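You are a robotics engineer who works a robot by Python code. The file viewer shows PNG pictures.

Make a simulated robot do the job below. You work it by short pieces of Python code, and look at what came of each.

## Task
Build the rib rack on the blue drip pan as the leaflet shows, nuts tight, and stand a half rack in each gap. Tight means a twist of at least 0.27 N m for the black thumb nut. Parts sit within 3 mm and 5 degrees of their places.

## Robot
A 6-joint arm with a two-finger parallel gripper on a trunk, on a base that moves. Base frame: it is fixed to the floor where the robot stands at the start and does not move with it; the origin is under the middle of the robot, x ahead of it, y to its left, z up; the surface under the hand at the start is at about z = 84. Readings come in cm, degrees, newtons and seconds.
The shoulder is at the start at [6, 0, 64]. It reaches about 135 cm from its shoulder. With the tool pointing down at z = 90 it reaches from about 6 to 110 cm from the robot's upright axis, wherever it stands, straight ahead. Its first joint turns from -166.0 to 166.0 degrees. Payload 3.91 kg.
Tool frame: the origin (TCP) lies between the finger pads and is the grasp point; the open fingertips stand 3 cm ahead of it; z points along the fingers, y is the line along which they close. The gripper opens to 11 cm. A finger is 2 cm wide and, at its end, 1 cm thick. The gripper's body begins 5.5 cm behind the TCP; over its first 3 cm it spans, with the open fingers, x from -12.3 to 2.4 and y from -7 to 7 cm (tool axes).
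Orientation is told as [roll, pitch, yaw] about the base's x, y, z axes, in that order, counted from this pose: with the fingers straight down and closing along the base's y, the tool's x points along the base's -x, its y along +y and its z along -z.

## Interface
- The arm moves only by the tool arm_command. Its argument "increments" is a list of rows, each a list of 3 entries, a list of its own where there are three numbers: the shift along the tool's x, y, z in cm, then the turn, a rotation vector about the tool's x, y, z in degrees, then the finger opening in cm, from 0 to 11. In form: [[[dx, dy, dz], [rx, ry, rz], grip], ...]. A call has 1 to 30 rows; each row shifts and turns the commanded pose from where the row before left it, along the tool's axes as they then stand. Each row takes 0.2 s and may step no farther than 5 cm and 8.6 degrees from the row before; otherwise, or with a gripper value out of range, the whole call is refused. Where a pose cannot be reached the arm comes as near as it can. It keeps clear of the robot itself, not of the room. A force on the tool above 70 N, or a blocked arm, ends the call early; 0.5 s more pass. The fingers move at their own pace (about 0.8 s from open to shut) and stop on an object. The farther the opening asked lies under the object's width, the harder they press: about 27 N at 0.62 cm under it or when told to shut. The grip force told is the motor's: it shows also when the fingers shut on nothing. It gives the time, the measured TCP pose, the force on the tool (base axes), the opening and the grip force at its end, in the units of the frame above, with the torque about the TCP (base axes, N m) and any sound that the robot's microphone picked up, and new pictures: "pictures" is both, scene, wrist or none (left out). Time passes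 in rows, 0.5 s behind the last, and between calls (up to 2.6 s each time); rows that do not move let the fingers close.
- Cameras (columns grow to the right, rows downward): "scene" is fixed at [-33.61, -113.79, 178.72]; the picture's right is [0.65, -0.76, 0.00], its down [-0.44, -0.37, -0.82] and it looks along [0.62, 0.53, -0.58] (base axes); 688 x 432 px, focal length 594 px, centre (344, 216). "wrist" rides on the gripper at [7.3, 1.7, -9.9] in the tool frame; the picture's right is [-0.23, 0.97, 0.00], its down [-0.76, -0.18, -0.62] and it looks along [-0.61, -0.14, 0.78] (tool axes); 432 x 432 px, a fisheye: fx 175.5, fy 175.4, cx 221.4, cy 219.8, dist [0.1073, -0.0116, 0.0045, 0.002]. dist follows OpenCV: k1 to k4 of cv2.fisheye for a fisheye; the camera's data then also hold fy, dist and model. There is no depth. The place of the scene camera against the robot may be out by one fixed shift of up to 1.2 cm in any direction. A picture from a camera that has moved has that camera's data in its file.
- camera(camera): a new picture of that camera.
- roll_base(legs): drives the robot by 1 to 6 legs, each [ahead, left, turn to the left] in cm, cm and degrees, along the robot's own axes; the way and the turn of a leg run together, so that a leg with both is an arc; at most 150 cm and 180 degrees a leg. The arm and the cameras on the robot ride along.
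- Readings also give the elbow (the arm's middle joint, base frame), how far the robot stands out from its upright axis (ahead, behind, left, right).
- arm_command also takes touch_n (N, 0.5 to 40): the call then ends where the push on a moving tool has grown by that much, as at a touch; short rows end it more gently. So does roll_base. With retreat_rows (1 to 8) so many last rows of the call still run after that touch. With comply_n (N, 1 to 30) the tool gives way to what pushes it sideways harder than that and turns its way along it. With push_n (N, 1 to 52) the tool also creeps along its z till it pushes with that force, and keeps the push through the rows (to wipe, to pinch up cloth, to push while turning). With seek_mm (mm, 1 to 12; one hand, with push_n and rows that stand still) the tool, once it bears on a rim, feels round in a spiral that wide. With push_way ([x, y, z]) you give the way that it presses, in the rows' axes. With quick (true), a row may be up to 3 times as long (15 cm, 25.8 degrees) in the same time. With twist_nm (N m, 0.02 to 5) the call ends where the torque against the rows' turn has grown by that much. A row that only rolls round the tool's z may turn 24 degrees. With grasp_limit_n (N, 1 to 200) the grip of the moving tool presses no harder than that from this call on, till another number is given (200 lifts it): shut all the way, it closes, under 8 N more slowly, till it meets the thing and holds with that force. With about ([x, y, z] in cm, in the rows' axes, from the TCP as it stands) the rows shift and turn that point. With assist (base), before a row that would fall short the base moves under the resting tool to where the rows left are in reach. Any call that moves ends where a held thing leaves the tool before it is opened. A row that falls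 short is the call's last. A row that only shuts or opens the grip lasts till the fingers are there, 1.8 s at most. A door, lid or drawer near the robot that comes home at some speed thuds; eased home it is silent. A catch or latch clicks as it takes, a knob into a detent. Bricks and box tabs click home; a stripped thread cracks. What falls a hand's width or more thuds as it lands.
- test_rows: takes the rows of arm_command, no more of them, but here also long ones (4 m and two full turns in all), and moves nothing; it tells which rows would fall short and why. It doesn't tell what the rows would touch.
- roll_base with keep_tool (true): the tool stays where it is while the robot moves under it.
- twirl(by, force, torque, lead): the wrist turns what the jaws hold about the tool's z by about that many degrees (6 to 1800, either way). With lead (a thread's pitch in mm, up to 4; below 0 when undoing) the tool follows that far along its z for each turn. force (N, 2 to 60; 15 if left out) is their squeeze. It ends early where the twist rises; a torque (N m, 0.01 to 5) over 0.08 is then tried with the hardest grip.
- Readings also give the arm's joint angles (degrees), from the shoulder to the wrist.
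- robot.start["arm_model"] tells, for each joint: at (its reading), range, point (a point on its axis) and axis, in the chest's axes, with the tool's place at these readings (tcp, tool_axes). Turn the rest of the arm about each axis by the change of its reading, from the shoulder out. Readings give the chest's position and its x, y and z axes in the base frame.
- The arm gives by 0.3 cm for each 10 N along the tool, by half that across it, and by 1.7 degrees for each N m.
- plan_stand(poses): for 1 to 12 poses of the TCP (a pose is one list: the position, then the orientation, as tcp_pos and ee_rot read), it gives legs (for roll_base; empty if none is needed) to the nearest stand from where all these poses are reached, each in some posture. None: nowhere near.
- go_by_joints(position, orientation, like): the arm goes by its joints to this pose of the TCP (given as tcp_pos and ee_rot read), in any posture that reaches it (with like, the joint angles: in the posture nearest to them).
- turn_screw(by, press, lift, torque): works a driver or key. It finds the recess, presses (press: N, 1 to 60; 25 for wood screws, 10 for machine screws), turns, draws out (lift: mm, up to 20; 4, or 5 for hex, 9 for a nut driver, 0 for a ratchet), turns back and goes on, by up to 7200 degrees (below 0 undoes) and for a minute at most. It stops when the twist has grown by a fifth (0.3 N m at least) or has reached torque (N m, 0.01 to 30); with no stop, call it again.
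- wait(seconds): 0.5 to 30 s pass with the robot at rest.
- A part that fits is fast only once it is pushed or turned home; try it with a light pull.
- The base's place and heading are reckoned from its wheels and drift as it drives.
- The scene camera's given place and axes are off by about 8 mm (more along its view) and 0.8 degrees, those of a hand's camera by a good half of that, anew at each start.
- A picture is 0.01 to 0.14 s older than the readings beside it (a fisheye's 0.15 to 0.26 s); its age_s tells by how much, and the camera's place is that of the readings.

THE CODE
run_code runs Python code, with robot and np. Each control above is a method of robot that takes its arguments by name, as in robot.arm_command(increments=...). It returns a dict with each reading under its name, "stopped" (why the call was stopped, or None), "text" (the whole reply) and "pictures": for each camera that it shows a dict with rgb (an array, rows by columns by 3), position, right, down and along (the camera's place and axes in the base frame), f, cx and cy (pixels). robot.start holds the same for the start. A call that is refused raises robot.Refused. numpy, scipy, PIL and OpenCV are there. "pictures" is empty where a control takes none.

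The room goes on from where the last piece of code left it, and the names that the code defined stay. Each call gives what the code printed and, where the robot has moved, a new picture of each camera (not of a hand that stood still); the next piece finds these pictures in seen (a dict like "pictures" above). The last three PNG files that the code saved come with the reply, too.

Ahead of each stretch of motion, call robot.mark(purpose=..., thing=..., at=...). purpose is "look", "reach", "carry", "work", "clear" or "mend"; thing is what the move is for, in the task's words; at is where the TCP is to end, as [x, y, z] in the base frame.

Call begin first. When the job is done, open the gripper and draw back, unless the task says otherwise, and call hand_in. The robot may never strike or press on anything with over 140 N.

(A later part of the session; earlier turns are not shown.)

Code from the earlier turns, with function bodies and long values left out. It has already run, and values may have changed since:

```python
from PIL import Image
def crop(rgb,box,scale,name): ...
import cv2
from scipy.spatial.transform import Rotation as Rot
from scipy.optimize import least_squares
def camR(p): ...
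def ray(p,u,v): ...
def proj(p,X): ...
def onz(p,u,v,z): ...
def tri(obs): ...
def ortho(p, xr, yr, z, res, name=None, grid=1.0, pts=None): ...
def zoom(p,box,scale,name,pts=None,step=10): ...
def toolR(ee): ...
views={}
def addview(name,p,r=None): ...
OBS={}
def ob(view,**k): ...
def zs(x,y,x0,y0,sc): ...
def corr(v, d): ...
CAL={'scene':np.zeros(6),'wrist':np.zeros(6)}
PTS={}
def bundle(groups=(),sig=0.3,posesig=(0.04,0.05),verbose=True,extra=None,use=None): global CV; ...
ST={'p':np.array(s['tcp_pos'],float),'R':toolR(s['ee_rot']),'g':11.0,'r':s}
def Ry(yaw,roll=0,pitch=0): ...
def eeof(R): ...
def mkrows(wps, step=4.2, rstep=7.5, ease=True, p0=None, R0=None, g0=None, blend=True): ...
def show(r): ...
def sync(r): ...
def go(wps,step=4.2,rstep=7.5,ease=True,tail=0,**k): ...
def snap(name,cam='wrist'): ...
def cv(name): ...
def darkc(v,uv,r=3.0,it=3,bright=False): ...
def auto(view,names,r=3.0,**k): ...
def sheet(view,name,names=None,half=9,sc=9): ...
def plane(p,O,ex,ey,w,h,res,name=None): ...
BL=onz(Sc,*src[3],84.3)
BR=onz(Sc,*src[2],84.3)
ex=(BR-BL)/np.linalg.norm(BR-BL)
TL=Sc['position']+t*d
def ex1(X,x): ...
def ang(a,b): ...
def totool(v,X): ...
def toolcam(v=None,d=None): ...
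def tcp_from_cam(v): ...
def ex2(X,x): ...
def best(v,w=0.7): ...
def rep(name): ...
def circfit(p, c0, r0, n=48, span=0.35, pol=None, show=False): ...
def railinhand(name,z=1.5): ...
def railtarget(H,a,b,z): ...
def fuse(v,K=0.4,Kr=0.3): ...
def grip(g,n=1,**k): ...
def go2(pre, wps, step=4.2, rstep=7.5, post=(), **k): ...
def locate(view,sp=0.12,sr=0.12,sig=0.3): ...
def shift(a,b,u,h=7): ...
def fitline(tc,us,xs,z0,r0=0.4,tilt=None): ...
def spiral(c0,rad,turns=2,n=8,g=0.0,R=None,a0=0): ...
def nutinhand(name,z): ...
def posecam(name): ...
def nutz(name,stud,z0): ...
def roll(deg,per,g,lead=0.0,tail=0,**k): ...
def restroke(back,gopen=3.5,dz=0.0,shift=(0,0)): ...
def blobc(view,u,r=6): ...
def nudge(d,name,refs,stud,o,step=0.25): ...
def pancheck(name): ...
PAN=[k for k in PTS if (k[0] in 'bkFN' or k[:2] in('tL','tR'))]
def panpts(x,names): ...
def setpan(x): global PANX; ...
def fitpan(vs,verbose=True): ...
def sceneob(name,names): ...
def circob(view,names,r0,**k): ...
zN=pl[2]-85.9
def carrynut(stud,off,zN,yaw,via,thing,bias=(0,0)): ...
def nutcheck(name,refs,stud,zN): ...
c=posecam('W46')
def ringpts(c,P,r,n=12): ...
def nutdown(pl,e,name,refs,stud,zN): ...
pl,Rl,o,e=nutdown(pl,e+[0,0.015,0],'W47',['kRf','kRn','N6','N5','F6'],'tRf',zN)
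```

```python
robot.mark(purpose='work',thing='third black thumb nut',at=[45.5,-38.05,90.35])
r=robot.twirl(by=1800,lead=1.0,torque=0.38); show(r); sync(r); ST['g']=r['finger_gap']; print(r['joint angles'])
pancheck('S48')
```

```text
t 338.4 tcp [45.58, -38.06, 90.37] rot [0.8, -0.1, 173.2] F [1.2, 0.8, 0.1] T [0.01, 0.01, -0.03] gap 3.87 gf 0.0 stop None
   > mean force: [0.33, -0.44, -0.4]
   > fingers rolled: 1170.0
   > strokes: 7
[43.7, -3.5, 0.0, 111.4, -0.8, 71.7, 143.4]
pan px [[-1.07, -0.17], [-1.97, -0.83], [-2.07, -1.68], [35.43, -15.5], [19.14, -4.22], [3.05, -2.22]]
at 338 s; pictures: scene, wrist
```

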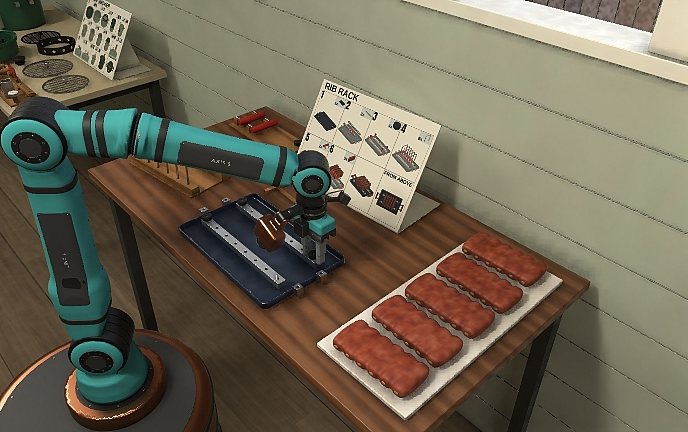

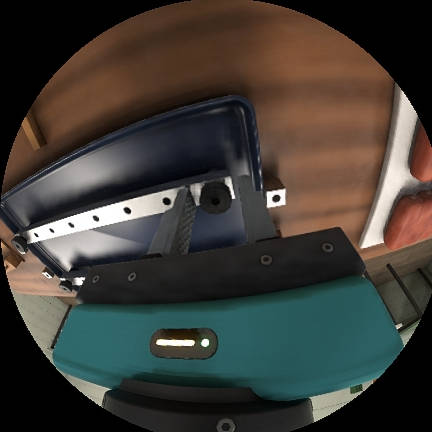

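```python
v=rep('W48'); circob('W48',['F3','F4','F5','F6','kRf'],0.4); pl,Rl=locate('W48',0.15,0.2); z=nutz('W48','bRf',88.5)
if pl[2]>90.25:
    r=robot.twirl(by=900,lead=0.6,torque=0.38); show(r); sync(r); ST['g']=r['finger_gap']; print(r['joint angles'])
```

```text
W48 cam in tool [ 7.294  1.651 -9.721] rel cmd [ 7.294  1.651 -9.721]
   best [ 45.559 -38.018  90.236] [  0.788  -0.169 173.14 ]  minus cmd [-0.021  0.042 -0.134]
F3 [0.006 0.048 0.   ] 0.381 0.027 
F4 [-0.01   0.066  0.   ] 0.38 0.023 
F5 [-0.016  0.077  0.   ] 0.387 0.022 
F6 [-0.024  0.054  0.   ] 0.4 0.023 
kRf [0.065 0.125 0.   ] 0.386 0.019 
locate [ 45.568 -38.082  90.266] [  0.943  -0.2   173.096] d [ 0.009 -0.064  0.03  -0.15   0.049 -0.043] rms 0.15888549211735228
nut top [ 45.501 -38.129  88.618] miss [-0.036 -0.088] 0.359
t 370.4 tcp [45.56, -37.94, 90.33] rot [-0.1, -1.2, -117.7] F [0.3, -0.3, -0.4] T [0.01, -0.01, 0.02] gap 3.86 gf 0.1 stop the twist at the wrist rose to the torque asked for
   > mean force: [0.09, -0.09, 0.14]
   > fingers rolled: 307.0
   > strokes: 4
   > stopped: the twist at the wrist rose to the torque asked for
[43.6, -3.4, 0.0, 111.4, -1.1, 71.7, 74.4]
at 370 s; pictures: scene, wrist
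```

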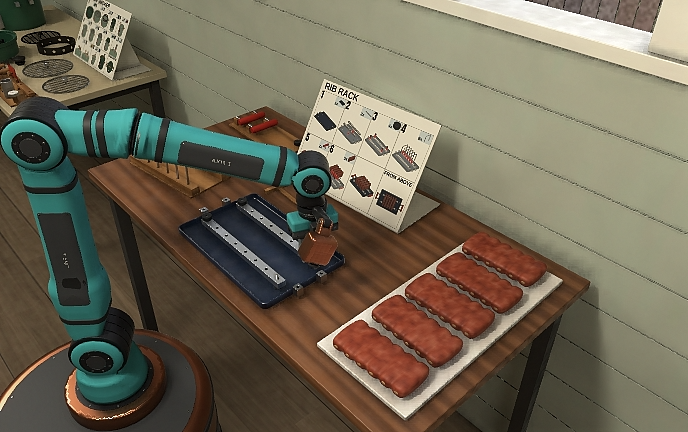

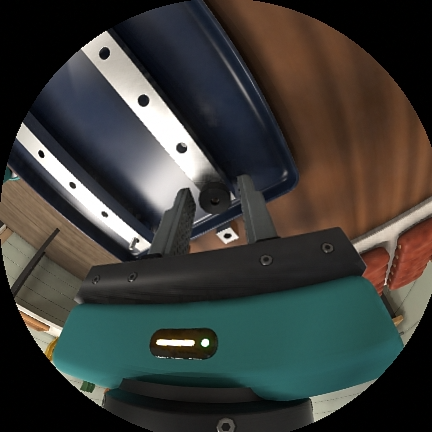

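```python
v=rep('W49'); circob('W49',['F3','F4','F5','F6','N4','N5','N6','kRf'],0.4,quiet=True); pl,Rl=locate('W49',0.15,0.2); z=nutz('W49','bRf',88.42)
def toolpts(view,sv,pts):
    p,R=best(views[view]); return [proj(cv(sv),p+R@np.array(q,float)) for q in pts]
gp=[(x,y,z) for x in(5,7.3,10) for y in(1.7,) for z in(-9.9,-13)]+[(x,0,z) for x in(-12.3,-15) for z in(-5.5,-10,-15)]+[(0,0,0),(0,0,3)]
zoom(views['S48'],(240,140,370,280),7,'a.png',pts=toolpts('W48','S48',gp))
c=cv('W44'); zoom(views['W44'],(0,0,432,300),2.8,'b.png',step=20,pts=[proj(c,BL+(TL-BL)*k) for k in np.linspace(0,1,11)])
```

```text
W49 cam in tool [ 7.292  1.57  -9.848] rel cmd [ 7.292  1.57  -9.848]
   best [ 45.477 -37.913  90.274] [  -0.071   -1.147 -117.681]  minus cmd [-0.083  0.027 -0.056]
locate [ 45.544 -37.982  90.194] [  -0.224   -1.106 -118.073] d [ 0.067 -0.069 -0.08   0.107  0.116 -0.395] rms 0.37939093457135153
nut top [ 45.512 -38.016  88.683] miss [-0.025  0.026] 0.317
at 370 s; pictures: a.png, b.png
```

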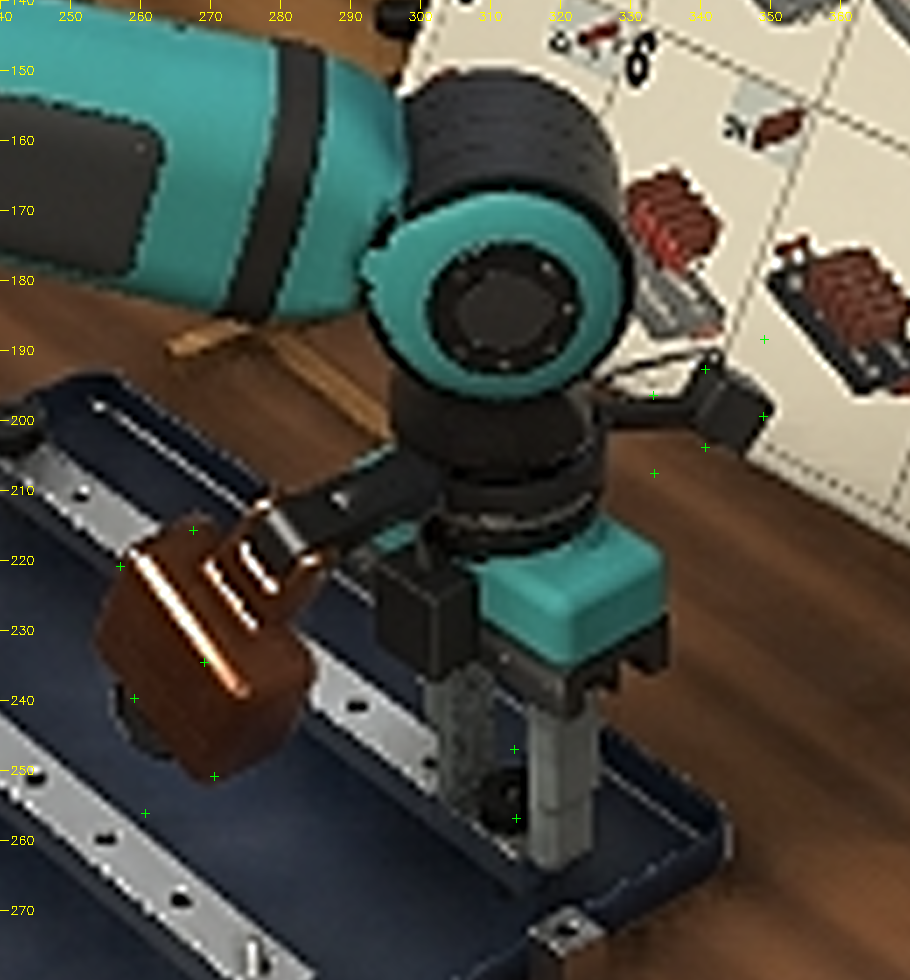

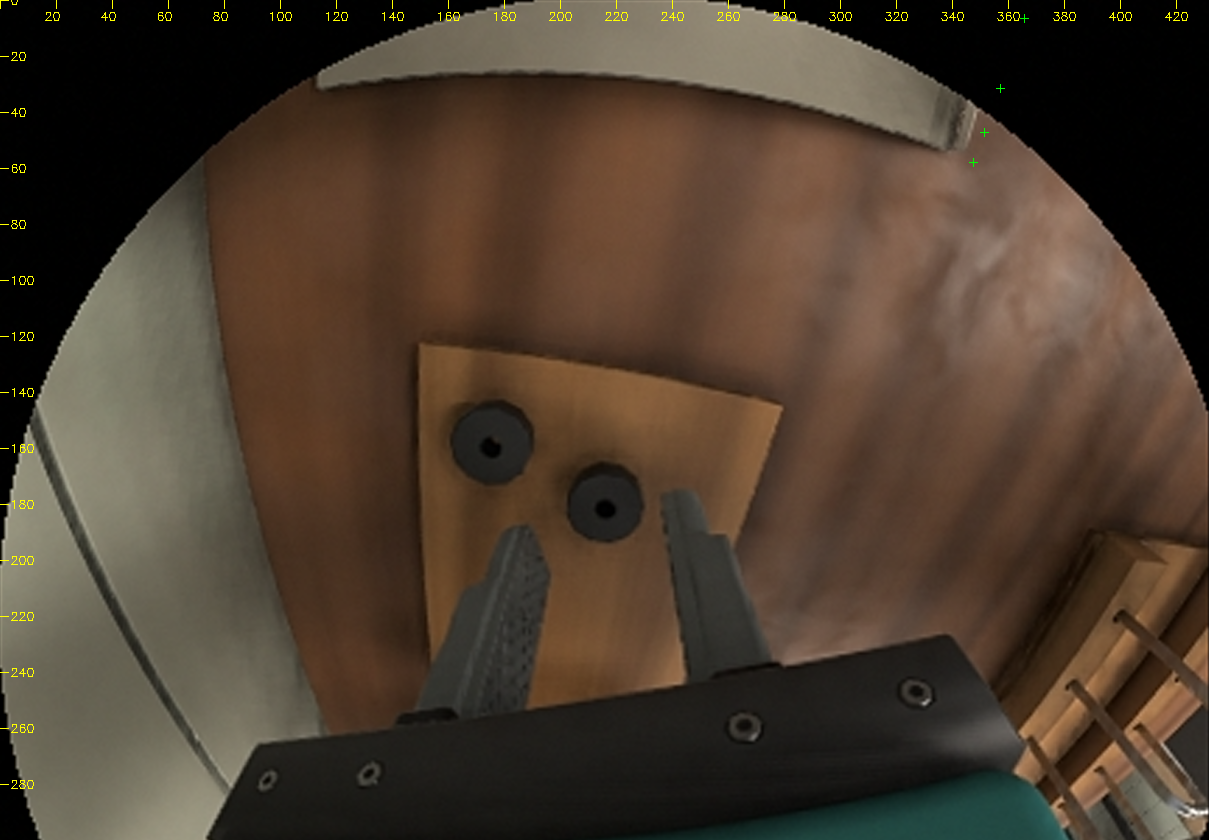

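```python
c=cv('W44'); print(onz(c,339,53.5,84.1),onz(c,113,31.5,84.1),onz(c,74,70,84),onz(c,100,210,84))
def boxpts(x,y,z,st=1.0):
    g=[np.linspace(a,b,max(2,int(np.ceil((b-a)/st))+1)) for a,b in(x,y,z)]
    return np.stack(np.meshgrid(*g),-1).reshape(-1,3)
HAND=np.vstack([boxpts((4,10.5),(0.2,3.2),(-13,-9)),boxpts((-13,-7),(-3.2,3.2),(-15,-5.5)),boxpts((-16,-13),(-3.2,3.2),(-15,-7.5)),boxpts((-2.4,2.4),(-7,7),(-10,-5.5)),boxpts((-5,5),(-6.5,6.5),(-27,-10),2)])
def fingers(g): return np.vstack([boxpts((-1,1),(s*g/2,s*(g/2+1.5)) if s>0 else (s*(g/2+1.5),s*g/2),(-5.5,3),0.7) for s in(1,-1)])
LU=(TL-BL); LL=np.linalg.norm(LU); LU=LU/LL; LW=np.linalg.norm(BR-BL)
def dleaf(P):
    Q=P-BL; a=np.clip(Q@ex,0,LW); b=np.clip(Q@LU,0,LL)
    return np.linalg.norm(Q-a[:,None]*ex-b[:,None]*LU,axis=1).min()
def dwall(P): return (97.4+0.13*(P[:,1]-10)-P[:,0]).min()
def poses(rows,p=None,R=None):
    p=ST['p'].copy() if p is None else p.copy(); R=ST['R'].copy() if R is None else R.copy(); out=[]
    for d,w,g in rows:
        p=p+R@np.array(d); R=R@Rot.from_rotvec(w,degrees=True).as_matrix(); out.append((p,R,g))
    return out
def clearance(rows,extra=None,**k):
    o=[]
    for p,R,g in poses(rows,**k):
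        P=p+np.vstack([HAND,fingers(g)]+([extra] if extra is not None else []))@R.T; o.append((dleaf(P),dwall(P),P[:,2].min()))
    o=np.array(o); print('rows',len(rows),'min leaflet %.1f (row %d) wall %.1f lowest %.1f'%(o[:,0].min(),o[:,0].argmin(),o[:,1].min(),o[:,2].min()))
ST['p'],ST['R']=best(views['W49']); ST['g']=3.8; n=PTS['n3']
wps=[(ST['p']+[0,0,3.2],Ry(-114),3.7),((50,-28,96),Ry(-76),3.7),((58,-8,98),Ry(5),3.7),((70,8,97),Ry(70),3.7),((82,11,93.5),Ry(106),3.7),((n[0],n[1],91.0),Ry(115),3.7)]
rows,_,_,_=mkrows(wps,4.8,8.5); clearance(rows)
a=[cv2.resize(np.clip(views[k]['rgb'][172:220,190:240].astype(float)*3,0,255).astype(np.uint8),None,fx=7,fy=7,interpolation=cv2.INTER_CUBIC) for k in('W26','W43','W48','W49')]
Image.fromarray(np.hstack(a)).save('a.png')
```

```text
[72.986 -3.469 84.1  ] [91.634 -4.456 84.1  ] [96.13  -2.095 84.   ] [97.967 13.671 84.   ]
rows 29 min leaflet 1.9 (row 27) wall 2.1 lowest 88.0
at 370 s; pictures: a.png
```

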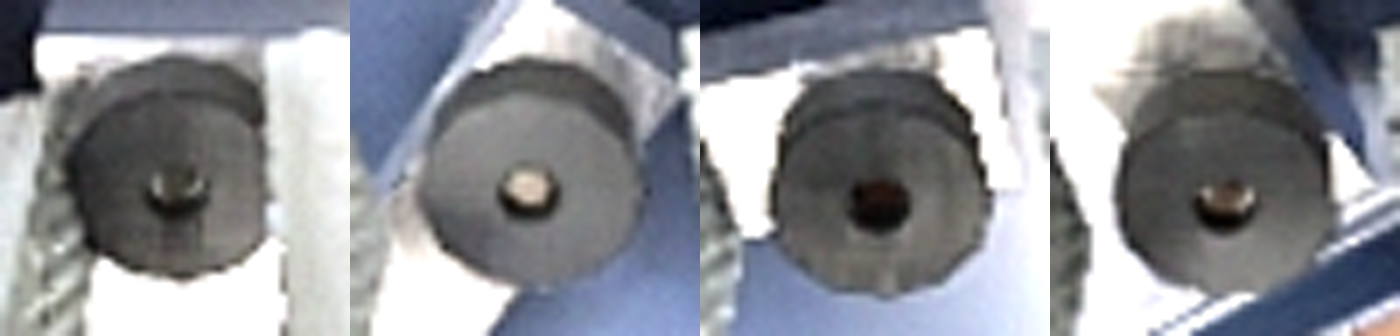

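```python
robot.mark(purpose='reach',thing='fourth black thumb nut',at=[n[0],n[1],87.7])
r=go(wps,4.8,8.5,tail=1)
```

```text
t 377.5 tcp [86.67, 6.33, 90.98] rot [0.1, 0.0, 115.0] F [-0.3, -1.5, -1.3] T [-0.01, -0.02, 0.03] gap 3.67 gf 0.1 stop None
   > joints allow a turn about the tool's z of: [280.0, -60.0]
   err [ 0.091 -0.21  -0.02 ] [-0.042  0.091 -0.   ] joints [-4.6, 21.3, 0.0, 79.3, -0.1, 79.2, -110.3]
at 377 s; pictures: scene, wrist
```

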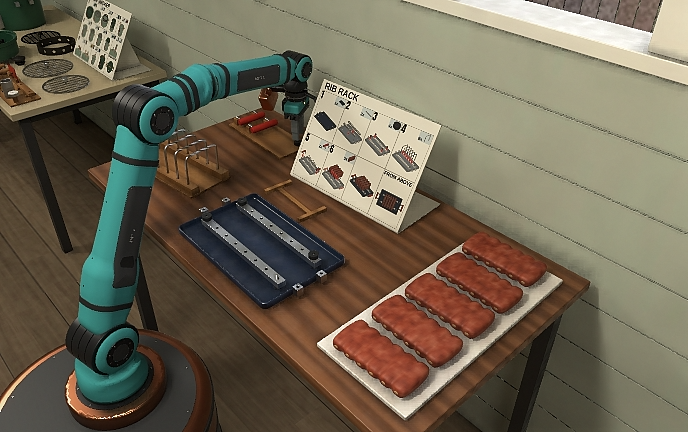

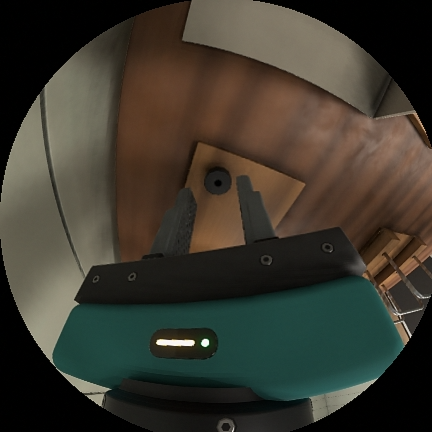

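```python
v=rep('W50'); circob('W50',['n3'],0.34,span=0.45); pl,Rl=locate('W50',0.15,0.15)
ST['p']=0.7*pl+0.3*ST['p']; ST['R']=Rot.from_matrix(np.array([Rl,ST['R']])).mean().as_matrix()
assert ('W50','n3') in OBS
r=go2([],[((n[0],n[1],87.72),Ry(115),3.7)],step=1.5,post=[0.0])
v=rep('W51'); pl,Rl=best(v); zN=0.6*pl[2]+0.4*87.72-85.9; o=nutinhand('W51',zN)
```

```text
W50 cam in tool [ 7.292  1.63  -9.727] rel cmd [ 7.52   1.619 -9.71 ]
   best [86.713  6.365 90.841] [  0.127   0.037 114.915]  minus cmd [ 0.133 -0.175 -0.159]
n3 [-0.035 -0.113  0.   ] 0.334 0.019 
locate [86.779  6.435 90.869] [  0.119   0.034 114.915] d [ 0.066  0.07   0.028  0.006 -0.005 -0.   ] rms 0.025625295559129853
t 379.5 tcp [86.58, 6.34, 87.74] rot [-0.1, -0.1, 114.8] F [0.0, 0.4, 0.9] T [-0.02, 0.07, -0.01] gap 2.45 gf 26.6 stop None
   > joints allow a turn about the tool's z of: [280.0, -60.0]
W51 cam in tool [ 7.144  1.816 -9.866] rel cmd [ 7.337  1.942 -9.87 ]
   best [86.455  6.419 87.703] [ -0.109  -0.111 114.806]  minus cmd [-0.124 -0.121 -0.017]
nut in hand [-0.195 -0.022  1.81 ] 0.355 0.01
at 380 s; pictures: scene, wrist
```

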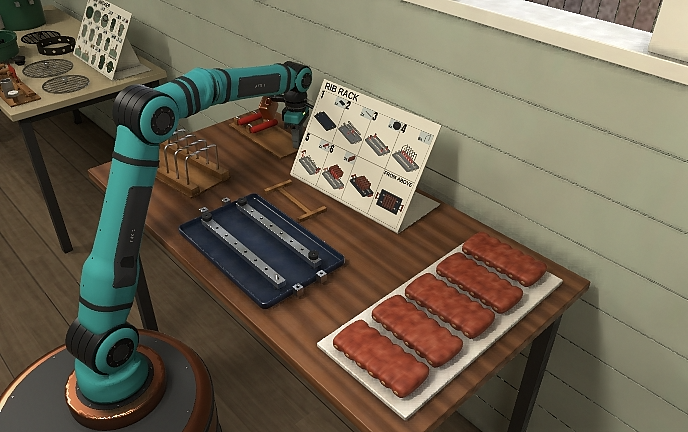

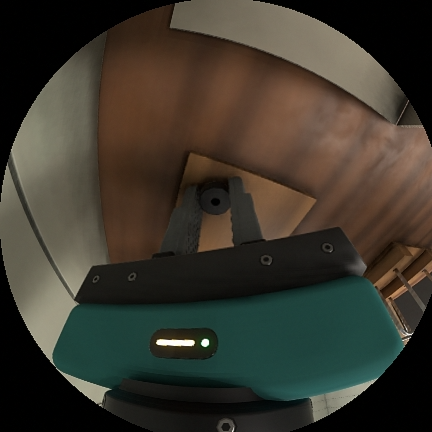

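```python
ST['p']=0.6*pl+0.4*ST['p']
via=[((86.2,7.5,90.3),None,0.0),((82,11,93),Ry(110),0.0),((72,8,95.5),Ry(103),0.0),((52,-15,96),Ry(92),0.0),((37.5,-33,95.5),Ry(83),0.0)]
clearance(mkrows(via,4.4,8)[0])
carrynut('tRn',o,zN,82,via,'fourth black thumb nut')
```

```text
rows 18 min leaflet 2.5 (row 1) wall 2.5 lowest 86.7
t 385.4 tcp [34.45, -36.56, 92.22] rot [-0.1, -0.3, 81.7] F [-0.7, 0.0, 0.0] T [-0.03, 0.02, -0.01] gap 2.45 gf 27.3 stop None
   > mean force: [-0.14, -0.14, -0.16]
   > joints allow a turn about the tool's z of: [300.0, -30.0]
at 385 s; pictures: scene, wrist
```

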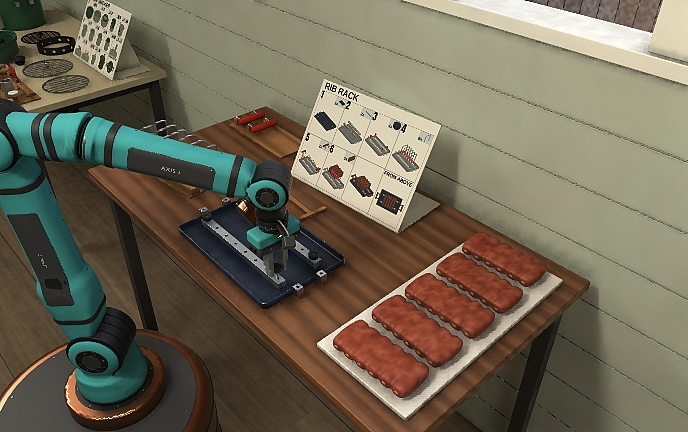

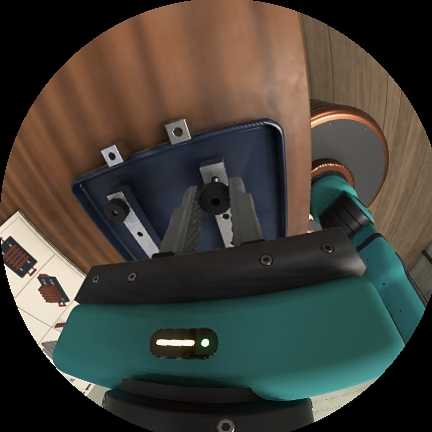

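```python
pl,Rl,o,e=nutcheck('W52',['kRf','kRn','N6','F5','F6'],'tRn',zN)
c=posecam('W52')
zoom(views['W52'],(200,158,232,190),25,'a.png',step=2,pts=ringpts(c,PTS['bRn']+[0,0,1.6],0.41))
```

```text
W52 cam in tool [ 7.321  1.615 -9.951] rel cmd [  7.219   1.841 -10.   ]
   best [ 34.511 -36.566  92.245] [-0.139 -0.323 81.733]  minus cmd [-0.088  0.161  0.115]
nut in hand [-0.196 -0.022  1.81 ] 0.349 0.017
kRf [0.041 0.124 0.   ] 0.389 0.021 
kRn [-0.026  0.124  0.   ] 0.391 0.013 
N6 [ 0.012 -0.011  0.   ] 0.368 0.024 
F6 [0.005 0.162 0.   ] 0.366 0.02 
locate [ 34.541 -36.68   92.331] [ 0.058 -0.36  81.665] d [ 0.03  -0.114  0.086  0.065  0.19  -0.068] rms 0.3063747913617936
nut axis - stud [-0.056  0.069  0.799]
at 385 s; pictures: a.png
```

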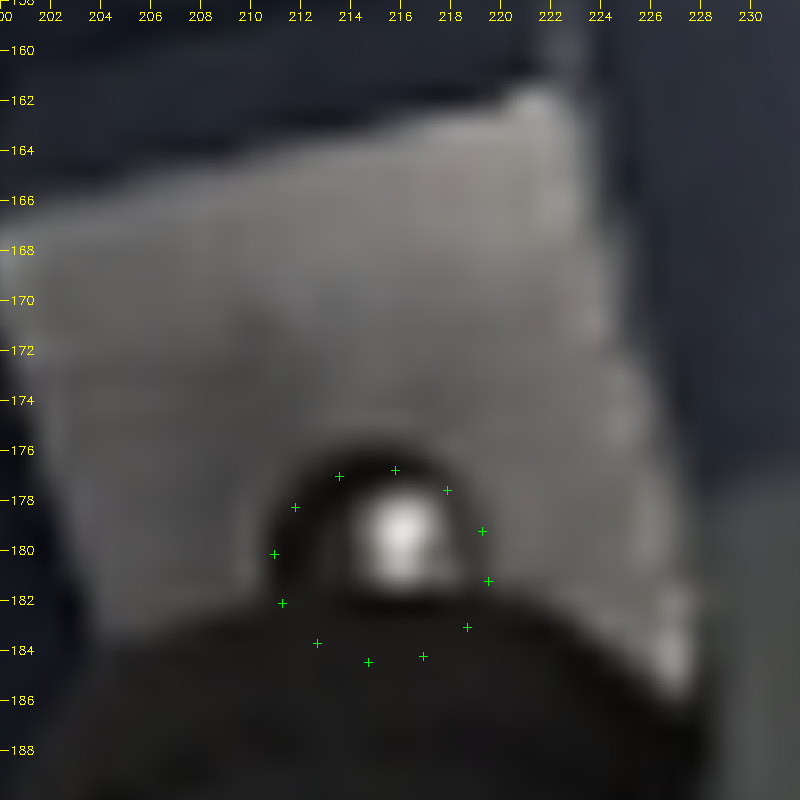

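```python
pl,Rl,o,e=nutdown(pl,e+[0.02,0,0],'W53',['kRf','kRn','N6','F5','F6'],'tRn',zN)
```

```text
t 388.5 tcp [34.52, -36.61, 90.59] rot [-0.1, -0.3, 81.7] F [-1.3, -0.2, 0.7] T [0.0, 0.03, 0.01] gap 2.45 gf 26.7 stop stopped in row 13: the force on the tool changed by as much as was asked; the commanded pose now lies on the row's line, as far along as the tool got
   > joints allow a turn about the tool's z of: [300.0, -30.0]
   > stopped in row 13: the force on the tool changed by as much as was asked; the commanded pose now lies on the row's line, as far along as the tool got
W53 cam in tool [ 7.275  1.501 -9.791] rel cmd [ 7.275  1.501 -9.791]
   best [ 34.654 -36.597  90.499] [-0.064 -0.295 81.744]  minus cmd [ 0.134  0.013 -0.091]
nut in hand [-0.196 -0.019  1.81 ] 0.35 0.046
kRf [0.102 0.125 0.   ] 0.383 0.016 
kRn [0.098 0.104 0.   ] 0.391 0.013 
N6 [ 0.138 -0.111  0.   ] 0.371 0.023 
F6 [0.03  0.045 0.   ] 0.37 0.037 
locate [ 34.535 -36.702  90.638] [ 0.179 -0.354 81.709] d [-0.119 -0.105  0.139  0.094  0.233 -0.034] rms 0.29012088771455236
nut axis - stud [-0.071  0.049 -0.894]
nut top 88.82827485028375
at 388 s; pictures: scene, wrist
```

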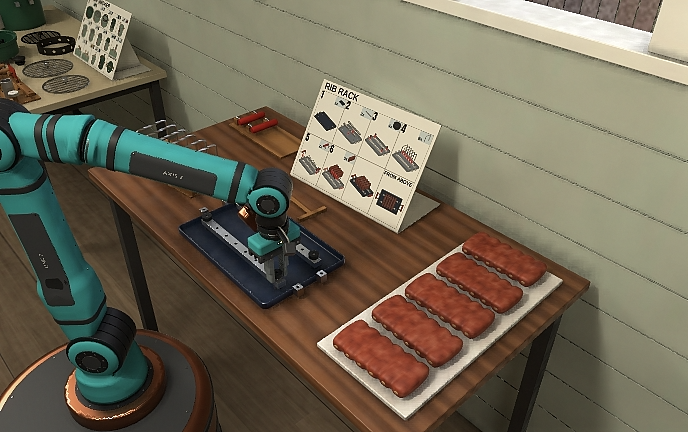

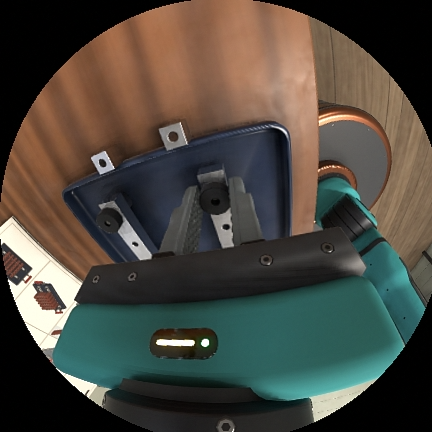

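```python
robot.mark(purpose='work',thing='fourth black thumb nut',at=[34.58,-36.5,90.35])
r=robot.arm_command(increments=[[[0,0,0],[0,0,0],3.3],[[-0.19,0,-0.05],[0,0,0],3.3]]); show(r)
r=robot.twirl(by=1800,lead=1.0,torque=0.38); show(r); sync(r); ST['g']=r['finger_gap']; print(r['joint angles'])
pancheck('S54')
```

```text
t 389.7 tcp [34.57, -36.49, 90.8] rot [-0.1, -0.3, 81.7] F [0.1, -0.7, 1.0] T [0.02, 0.01, 0.01] gap 3.25 gf 0.2 stop None
   > joints allow a turn about the tool's z of: [300.0, -30.0]
t 450.1 tcp [34.6, -36.52, 90.32] rot [0.7, 0.3, 161.9] F [-0.4, -0.5, -0.7] T [0.02, 0.0, -0.04] gap 3.92 gf 0.1 stop None
   > mean force: [-0.2, 0.17, -0.18]
   > fingers rolled: 1180.0
   > strokes: 7
[51.9, -11.8, 0.0, 119.2, -0.4, 71.8, 146.3]
pan px [[-0.92, -0.45], [-1.66, -0.81], [-1.94, -1.64], [0.33, -0.36], [9.75, 3.48], [1.21, -7.2]]
at 450 s; pictures: scene, wrist
```

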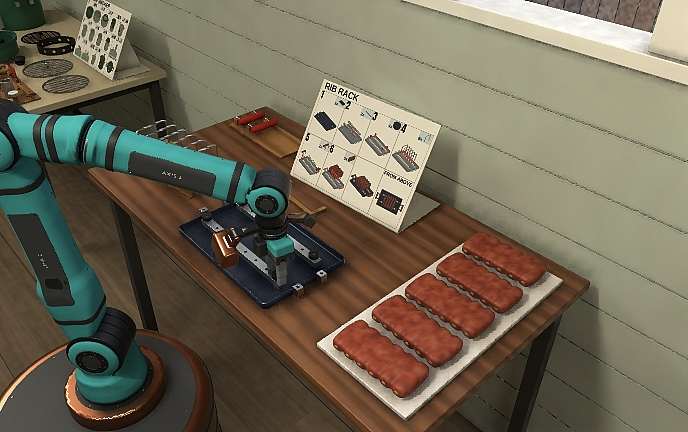

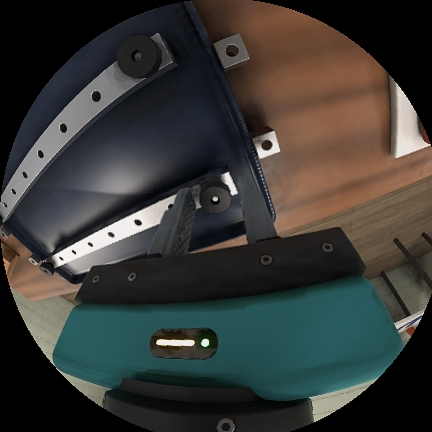

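```python
v=rep('W54'); circob('W54',['F3','F4','F5','F6','N3','N4','N5','kRf','kRn'],0.4)
r=robot.twirl(by=900,lead=0.6,torque=0.38); show(r); sync(r); ST['g']=r['finger_gap']; print(r['joint angles'])
pancheck('S55')
```

```text
W54 cam in tool [ 7.341  1.726 -9.911] rel cmd [ 7.341  1.726 -9.911]
   best [ 34.609 -36.539  90.316] [  0.69    0.287 161.876]  minus cmd [ 0.009 -0.019 -0.004]
F3 [-0.02   0.176  0.   ] 0.379 0.034 
F4 [-0.034  0.142  0.   ] 0.39 0.02 
F5 [-0.045  0.108  0.   ] 0.389 0.012 
F6 [-0.053  0.086  0.   ] 0.395 0.008 
N3 [-0.045  0.024  0.   ] 0.355 0.029 
N4 [-0.05  -0.037  0.   ] 0.386 0.031 
N5 [-0.036 -0.069  0.   ] 0.383 0.019 
kRf [-0.006  0.037  0.   ] 0.398 0.01 
kRn [-0.049  0.036  0.   ] 0.415 0.014 
t 481.9 tcp [34.7, -36.56, 90.24] rot [-0.5, -1.2, -98.7] F [0.0, 1.0, -0.1] T [-0.07, -0.01, -0.02] gap 3.87 gf 0.0 stop the twist at the wrist rose to the torque asked for
   > mean force: [-0.02, 0.05, 0.19]
   > fingers rolled: 281.0
   > strokes: 4
   > stopped: the twist at the wrist rose to the torque asked for
[51.6, -11.6, 0.0, 119.2, -1.2, 71.8, 47.5]
pan px [[-0.91, -0.42], [-1.38, -0.56], [-1.93, -1.64], [0.35, -0.4], [10.11, 9.16], [2.3, -7.36]]
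at 482 s; pictures: scene, wrist
```

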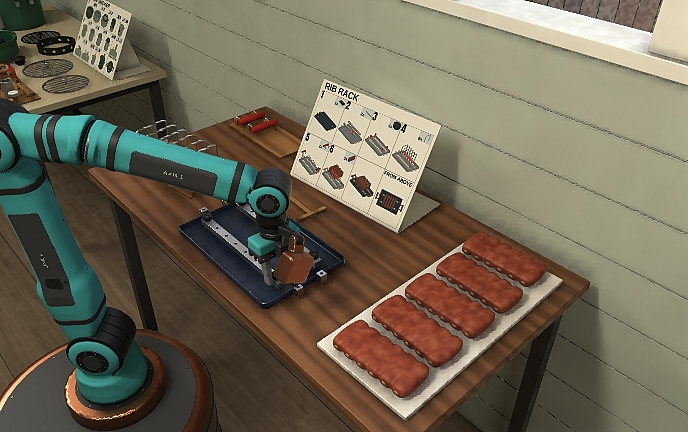

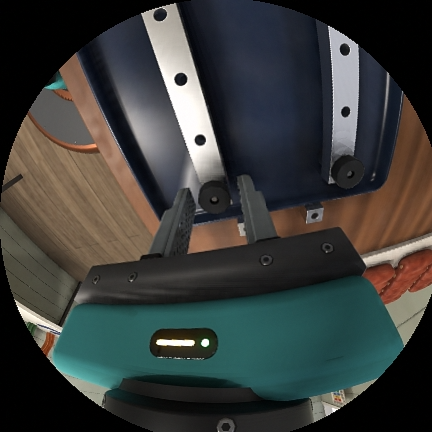

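```python
v=rep('W55'); circob('W55',['N4','N5','N6','F5','F6','kRf'],0.4,quiet=True)
def barpt(view,y,z,x,half=1.2):
    # centre of the bar across its length, found in the plane z
    c=cv(view); ys=np.arange(y-half,y+half,0.02); xx=np.arange(x-1.5,x+1.5,0.1)
    X=np.stack(list(np.meshgrid(xx,ys,indexing='ij'))+[np.full((len(xx),len(ys)),z)],-1); uv=proj(c,X).astype(np.float32)
    I=cv2.remap(c['rgb'].astype(np.float32),uv[...,0],uv[...,1],cv2.INTER_LINEAR).mean(0)
    sat=I[:,2]/(I[:,0]+1); m=np.clip(sat-0.62,0,0.2); return (m*ys).sum()/m.sum(),m.sum()*0.02/0.2
for i in range(6):
    y0=(PTS['hn%d'%i][1]+PTS['hf%d'%i][1])/2
    for z in(94.5,95.0,95.5):
        print(i,z,round(y0,2),[np.round(barpt(w,y0,z,52.3),2).tolist() for w in(['W0','W1'] if i>2 else['W0'])])
ortho(cv('W0'),(42,62),(6,40),95.0,30,'a.png',grid=2)
ortho(cv('W1'),(42,62),(6,40),95.0,30,'b.png',grid=2)
```

```text
W55 cam in tool [ 7.281  1.641 -9.929] rel cmd [ 7.281  1.641 -9.929]
   best [ 34.655 -36.578  90.246] [ -0.479  -1.186 -98.728]  minus cmd [-0.045 -0.018  0.006]
0 94.5 35.72 [[34.99, 0.51]]
0 95.0 35.72 [[35.04, 0.5]]
0 95.5 35.72 [[35.1, 0.5]]
1 94.5 31.0 [[30.09, 0.44]]
1 95.0 31.0 [[30.25, 0.44]]
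1 95.5 31.0 [[30.4, 0.44]]
2 94.5 26.21 [[25.2, 0.38]]
2 95.0 26.21 [[25.42, 0.46]]
2 95.5 26.21 [[25.69, 0.45]]
3 94.5 21.48 [[20.4, 0.24], [21.08, 0.48]]
3 95.0 21.48 [[20.61, 0.53], [20.94, 0.47]]
3 95.5 21.48 [[20.98, 0.53], [20.81, 0.46]]
4 94.5 16.74 [[15.58, 0.07], [16.17, 0.48]]
4 95.0 16.74 [[15.8, 0.53], [16.14, 0.48]]
4 95.5 16.74 [[16.23, 0.59], [16.11, 0.47]]
5 94.5 12.05 [[10.85, 0.0], [11.25, 0.51]]
5 95.0 12.05 [[11.08, 0.47], [11.33, 0.5]]
5 95.5 12.05 [[11.51, 0.76], [11.42, 0.49]]
at 482 s; pictures: a.png, b.png
```

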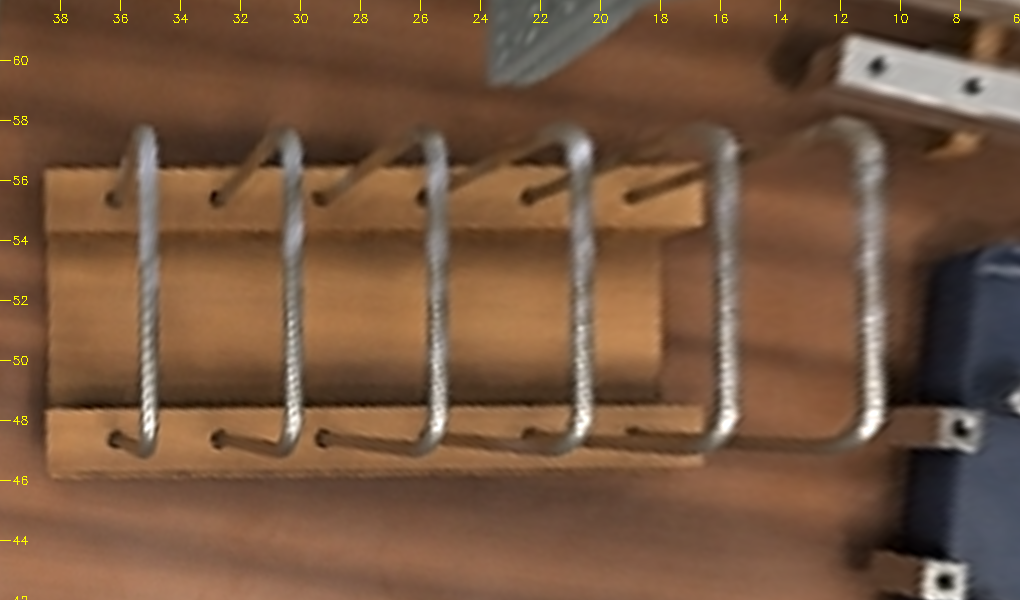

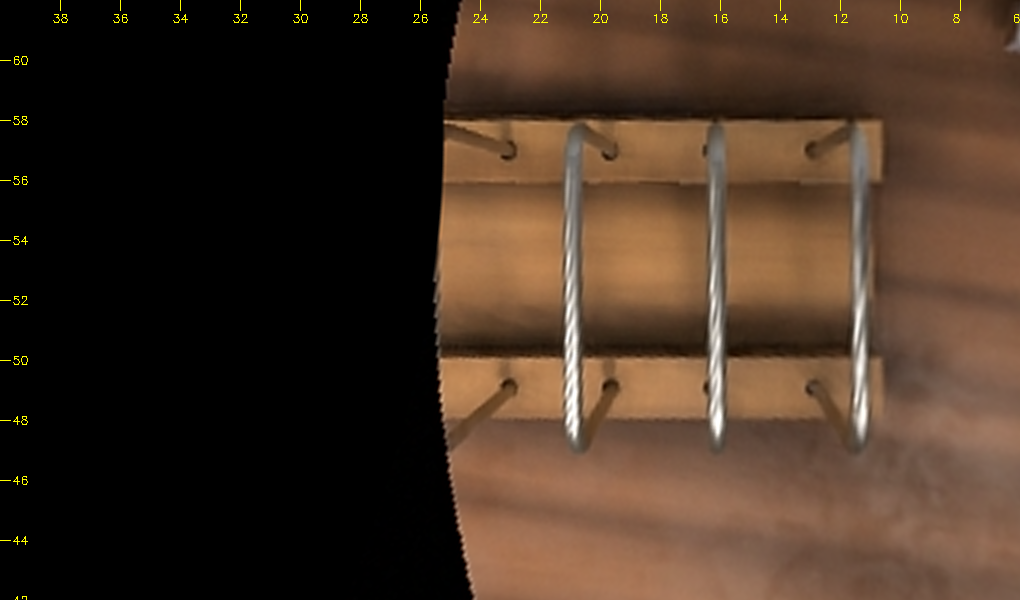

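```python
def railpts(q):
    d=np.array([-np.sin(np.radians(q[2])),np.cos(np.radians(q[2])),0]); return {i:np.array([q[0],q[1],q[3]])+d*4.283*(3.5-i) for i in range(1,7)}
def refit(vs):
    wv=[n for n in vs if views[n]['kind']=='wrist']; ks=['kLf','kLn','kRf','kRn']
    def pts(x):
        P={'F%d'%i:X for i,X in railpts([*x[0:3],x[6]]).items()}; P.update({'N%d'%i:X for i,X in railpts([*x[3:6],x[6]]).items()})
        for j,k in enumerate(ks): P[k]=np.array([x[8+2*j],x[9+2*j],x[7]])
        return P
    def f(x):
        P=pts(x); r=[[(x[6]-86.91)/0.05,(x[7]-86.72)/0.05]]
        for n in vs:
            ns=[k for a,k in OBS if a==n and k in P]
            if not ns: continue
            X=np.array([P[k] for k in ns]); U=np.array([OBS[(n,k)] for k in ns])
            if n in wv:
                d=x[16+6*wv.index(n):22+6*wv.index(n)]; r+=[(proj(corr(views[n],CAL['wrist']+d),X)-U).ravel()/0.25,d[:3]/0.1,d[3:]/0.15]
            else: r.append((proj(cv(n),X)-U).ravel()/0.4)
        return np.concatenate(r)
    cF=(PTS['F1']+PTS['F6'])/2;cN=(PTS['N1']+PTS['N6'])/2
    x0=np.concatenate([[cF[0],cF[1],-7.9,cN[0],cN[1],-7.9,86.91,86.72],np.ravel([PTS[k][:2] for k in ks]),np.zeros(6*len(wv))])
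    so=least_squares(f,x0,loss='soft_l1',f_scale=2); P=pts(so.x); print(so.x[:8],'rms',np.sqrt(np.mean(so.fun**2)))
    for k in P: print(k,P[k],P[k]-PTS[k]); PTS[k]=P[k]
    for i in(1,6): d=P['F%d'%i]-P['N%d'%i]; print('span',np.linalg.norm(d),np.degrees(np.arctan2(d[1],d[0])))
refit(['W41','W42','W43','S43','W46','W47','W48','W49','W52','W53','W54','W55'])
PAN0={k:PTS[k].copy() for k in PAN}; PC=np.mean([PAN0[k] for k in('bLf','bLn','bRf','bRn')],0); PANX=np.zeros(3)
def hooppose(i,dy=-0.63,zw=1.5,back=0.0):
    c=(PTS['hn%d'%i]+PTS['hf%d'%i])/2; bar=np.array([c[0],c[1]+dy,95.38]); R=toolR([np.degrees(np.arctan2(-dy,95.38-86.5)),0,0.45])
    return bar-R[:,2]*(zw+back),R
ST['p'],ST['R']=best(views['W55']); ST['g']=3.8
pH,RH=hooppose(5,back=3.5)
robot.mark(purpose='reach',thing='first hoop',at=hooppose(5)[0].tolist())
r=go([(ST['p']+[0,0,3.5],Ry(-96),3.8),((38,-28,98),Ry(-78),3.0),((49,3,102),Ry(-14,2),2.3),(pH,RH,2.3)],4.6,8.3,tail=2)
```

```text
[ 47.616 -22.955  -8.01   36.77  -21.604  -8.003  86.913  86.715] rms 0.37937679446868977
F1 [ 49.108 -12.352  86.913] [0.027 0.081 0.   ]
F2 [ 48.511 -16.594  86.913] [ 0.017  0.082 -0.   ]
F3 [ 47.914 -20.835  86.913] [ 0.008  0.083 -0.001]
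F4 [ 47.317 -25.076  86.913] [-0.002  0.085 -0.002]
F5 [ 46.721 -29.317  86.913] [-0.012  0.086 -0.003]
F6 [ 46.124 -33.558  86.913] [-0.022  0.088 -0.004]
N1 [ 38.261 -11.001  86.913] [ 0.072 -0.075 -0.001]
N2 [ 37.664 -15.242  86.913] [ 0.063 -0.074 -0.002]
N3 [ 37.068 -19.484  86.913] [ 0.054 -0.072 -0.003]
N4 [ 36.472 -23.725  86.913] [ 0.044 -0.071 -0.004]
N5 [ 35.875 -27.966  86.913] [ 0.035 -0.07  -0.005]
N6 [ 35.279 -32.207  86.913] [ 0.026 -0.068 -0.006]
kLf [48.381 -2.633 86.715] [-0.045 -0.012 -0.014]
kLn [41.498 -1.671 86.715] [ 0.003  0.001 -0.017]
kRf [ 42.758 -42.858  86.715] [ 0.024  0.1   -0.015]
kRn [ 35.844 -41.898  86.715] [-0.014  0.094 -0.015]
span 10.931289556728506 -7.101171290600529
span 10.928715676205645 -7.100957983836128
t 485.9 tcp [51.95, 11.18, 100.54] rot [3.7, -0.1, 0.7] F [0.2, 0.4, 0.1] T [-0.06, -0.01, -0.02] gap 2.26 gf 0.1 stop None
   > mean force: [0.15, 0.52, 0.05]
   > joints allow a turn about the tool's z of: [160.0, -180.0]
   err [-0.417  0.117  0.173] [-0.357 -0.104  0.25 ] joints [-12.1, -12.4, 0.0, 109.0, 3.7, 82.3, 10.9]
at 486 s; pictures: scene, wrist
```

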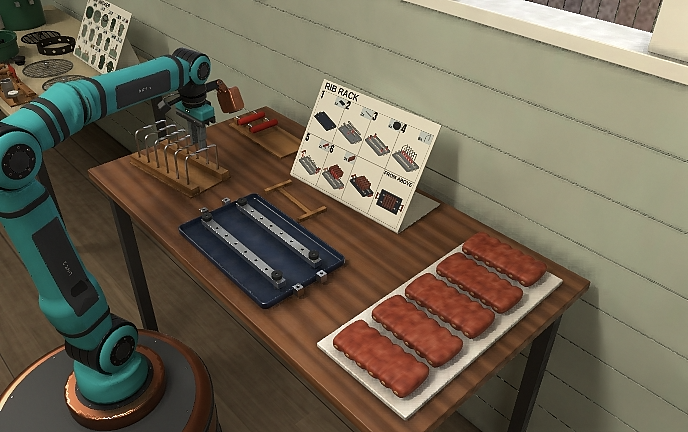

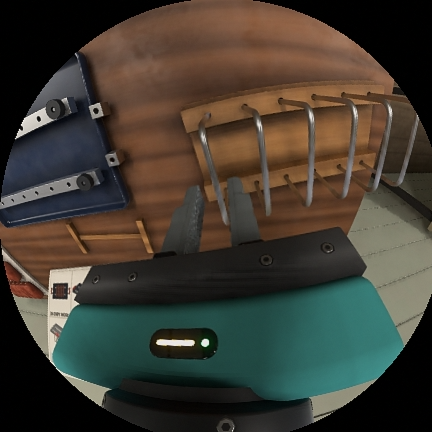

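```python
v=rep('W56'); circob('W56',['kLf','kLn','F1','N1','F2'],0.4); pl,Rl=locate('W56',0.15,0.2); c=posecam('W56')
def hoopmodel(i,dy=-0.63):
    a,b=PTS['hn%d'%i],PTS['hf%d'%i]; up=np.array([0,dy,95.38-86.5]); P=[a+up*k for k in(0,0.3,0.6,0.85)]+[b+up*k for k in(0,0.3,0.6,0.85)]+[a+up+(b-a)*k for k in(0.15,0.3,0.5,0.7,0.85)]
    return P
zoom(v,(170,75,330,235),7,'a.png',pts=[proj(c,q) for i in(5,4,3) for q in hoopmodel(i)])
```

```text
W56 cam in tool [ 7.31   1.745 -9.951] rel cmd [  7.748   1.907 -10.093]
   best [ 51.968  11.213 100.572] [ 3.73  -0.195  0.685]  minus cmd [-0.399  0.15   0.204]
kLf [0.153 0.031 0.   ] 0.359 0.029 
kLn [0.103 0.014 0.   ] 0.394 0.024 
F1 [ 0.201 -0.053  0.   ] 0.372 0.035 
N1 [ 0.132 -0.055  0.   ] 0.395 0.02 
F2 [ 0.179 -0.086  0.   ] 0.356 0.029 
locate [ 51.905  11.134 100.491] [ 3.799 -0.2    0.558] d [-0.063 -0.079 -0.081  0.069 -0.005 -0.126] rms 0.08580887670128173
at 486 s; pictures: a.png
```

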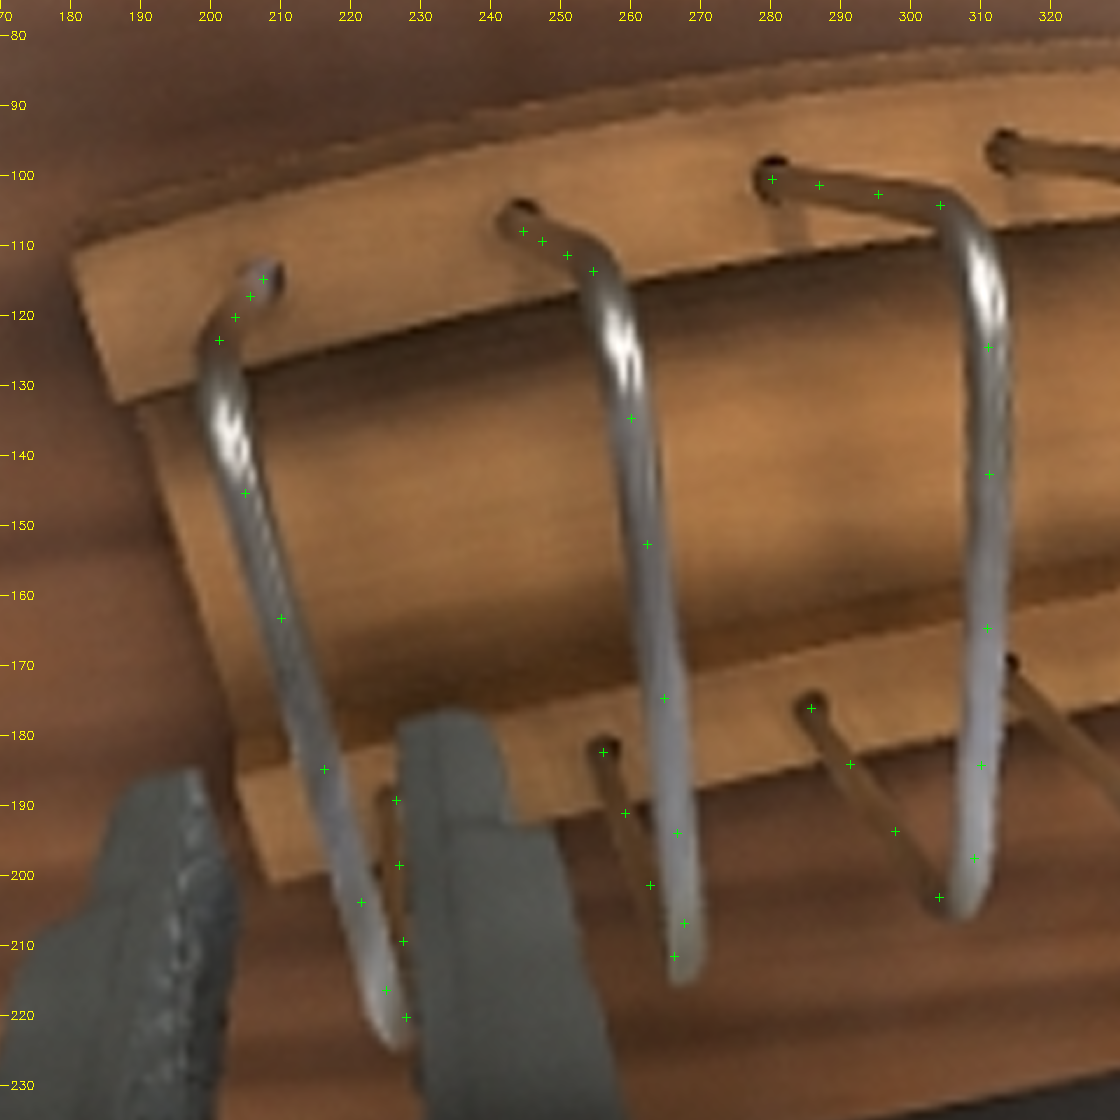

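```python
ST['p']=0.8*pl+0.2*ST['p']; ST['R']=Rot.from_matrix(np.array([Rl,Rl,ST['R']])).mean().as_matrix()
pG,RG=hooppose(5)
r=go2([],[(pG,RG,2.3)],step=1.5,post=[0.0])
v=rep('W57')
robot.mark(purpose='carry',thing='first hoop',at=[40.7,-32.9,97.3])
r=go([(pG-RG[:,2]*3.2,RG,0.0)],step=0.5,ease=False,touch_n=8)
v=rep('W58'); S=snap('S58','scene')
zoom(S,(150,95,250,200),10,'a.png')
```

```text
t 487.6 tcp [52.45, 11.19, 96.67] rot [4.2, 0.3, 0.6] F [-0.3, 0.1, 1.0] T [0.02, -0.02, -0.05] gap 0.46 gf 27.1 stop None
   > joints allow a turn about the tool's z of: [160.0, -180.0]
W57 cam in tool [ 7.442  1.736 -9.881] rel cmd [ 7.309  1.559 -9.728]
   best [52.368 11.22  96.648] [4.221 0.265 0.62 ]  minus cmd [ 0.003 -0.09  -0.229]
t 489.5 tcp [52.38, 11.18, 99.86] rot [4.1, 0.2, 0.7] F [-0.3, -0.9, -0.5] T [-0.02, -0.01, -0.05] gap 0.46 gf 27.3 stop None
   > joints allow a turn about the tool's z of: [160.0, -180.0]
   err [ 0.013  0.096 -0.208] [0.04 0.2  0.25] joints [-11.8, -11.8, 0.0, 109.2, 4.1, 81.9, 10.5]
W58 cam in tool [ 7.295  1.606 -9.975] rel cmd [ 7.25  1.65 -9.79]
   best [52.397 11.119 99.892] [4.131 0.212 0.734]  minus cmd [ 0.03   0.034 -0.176]
at 490 s; pictures: scene, wrist, a.png
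```

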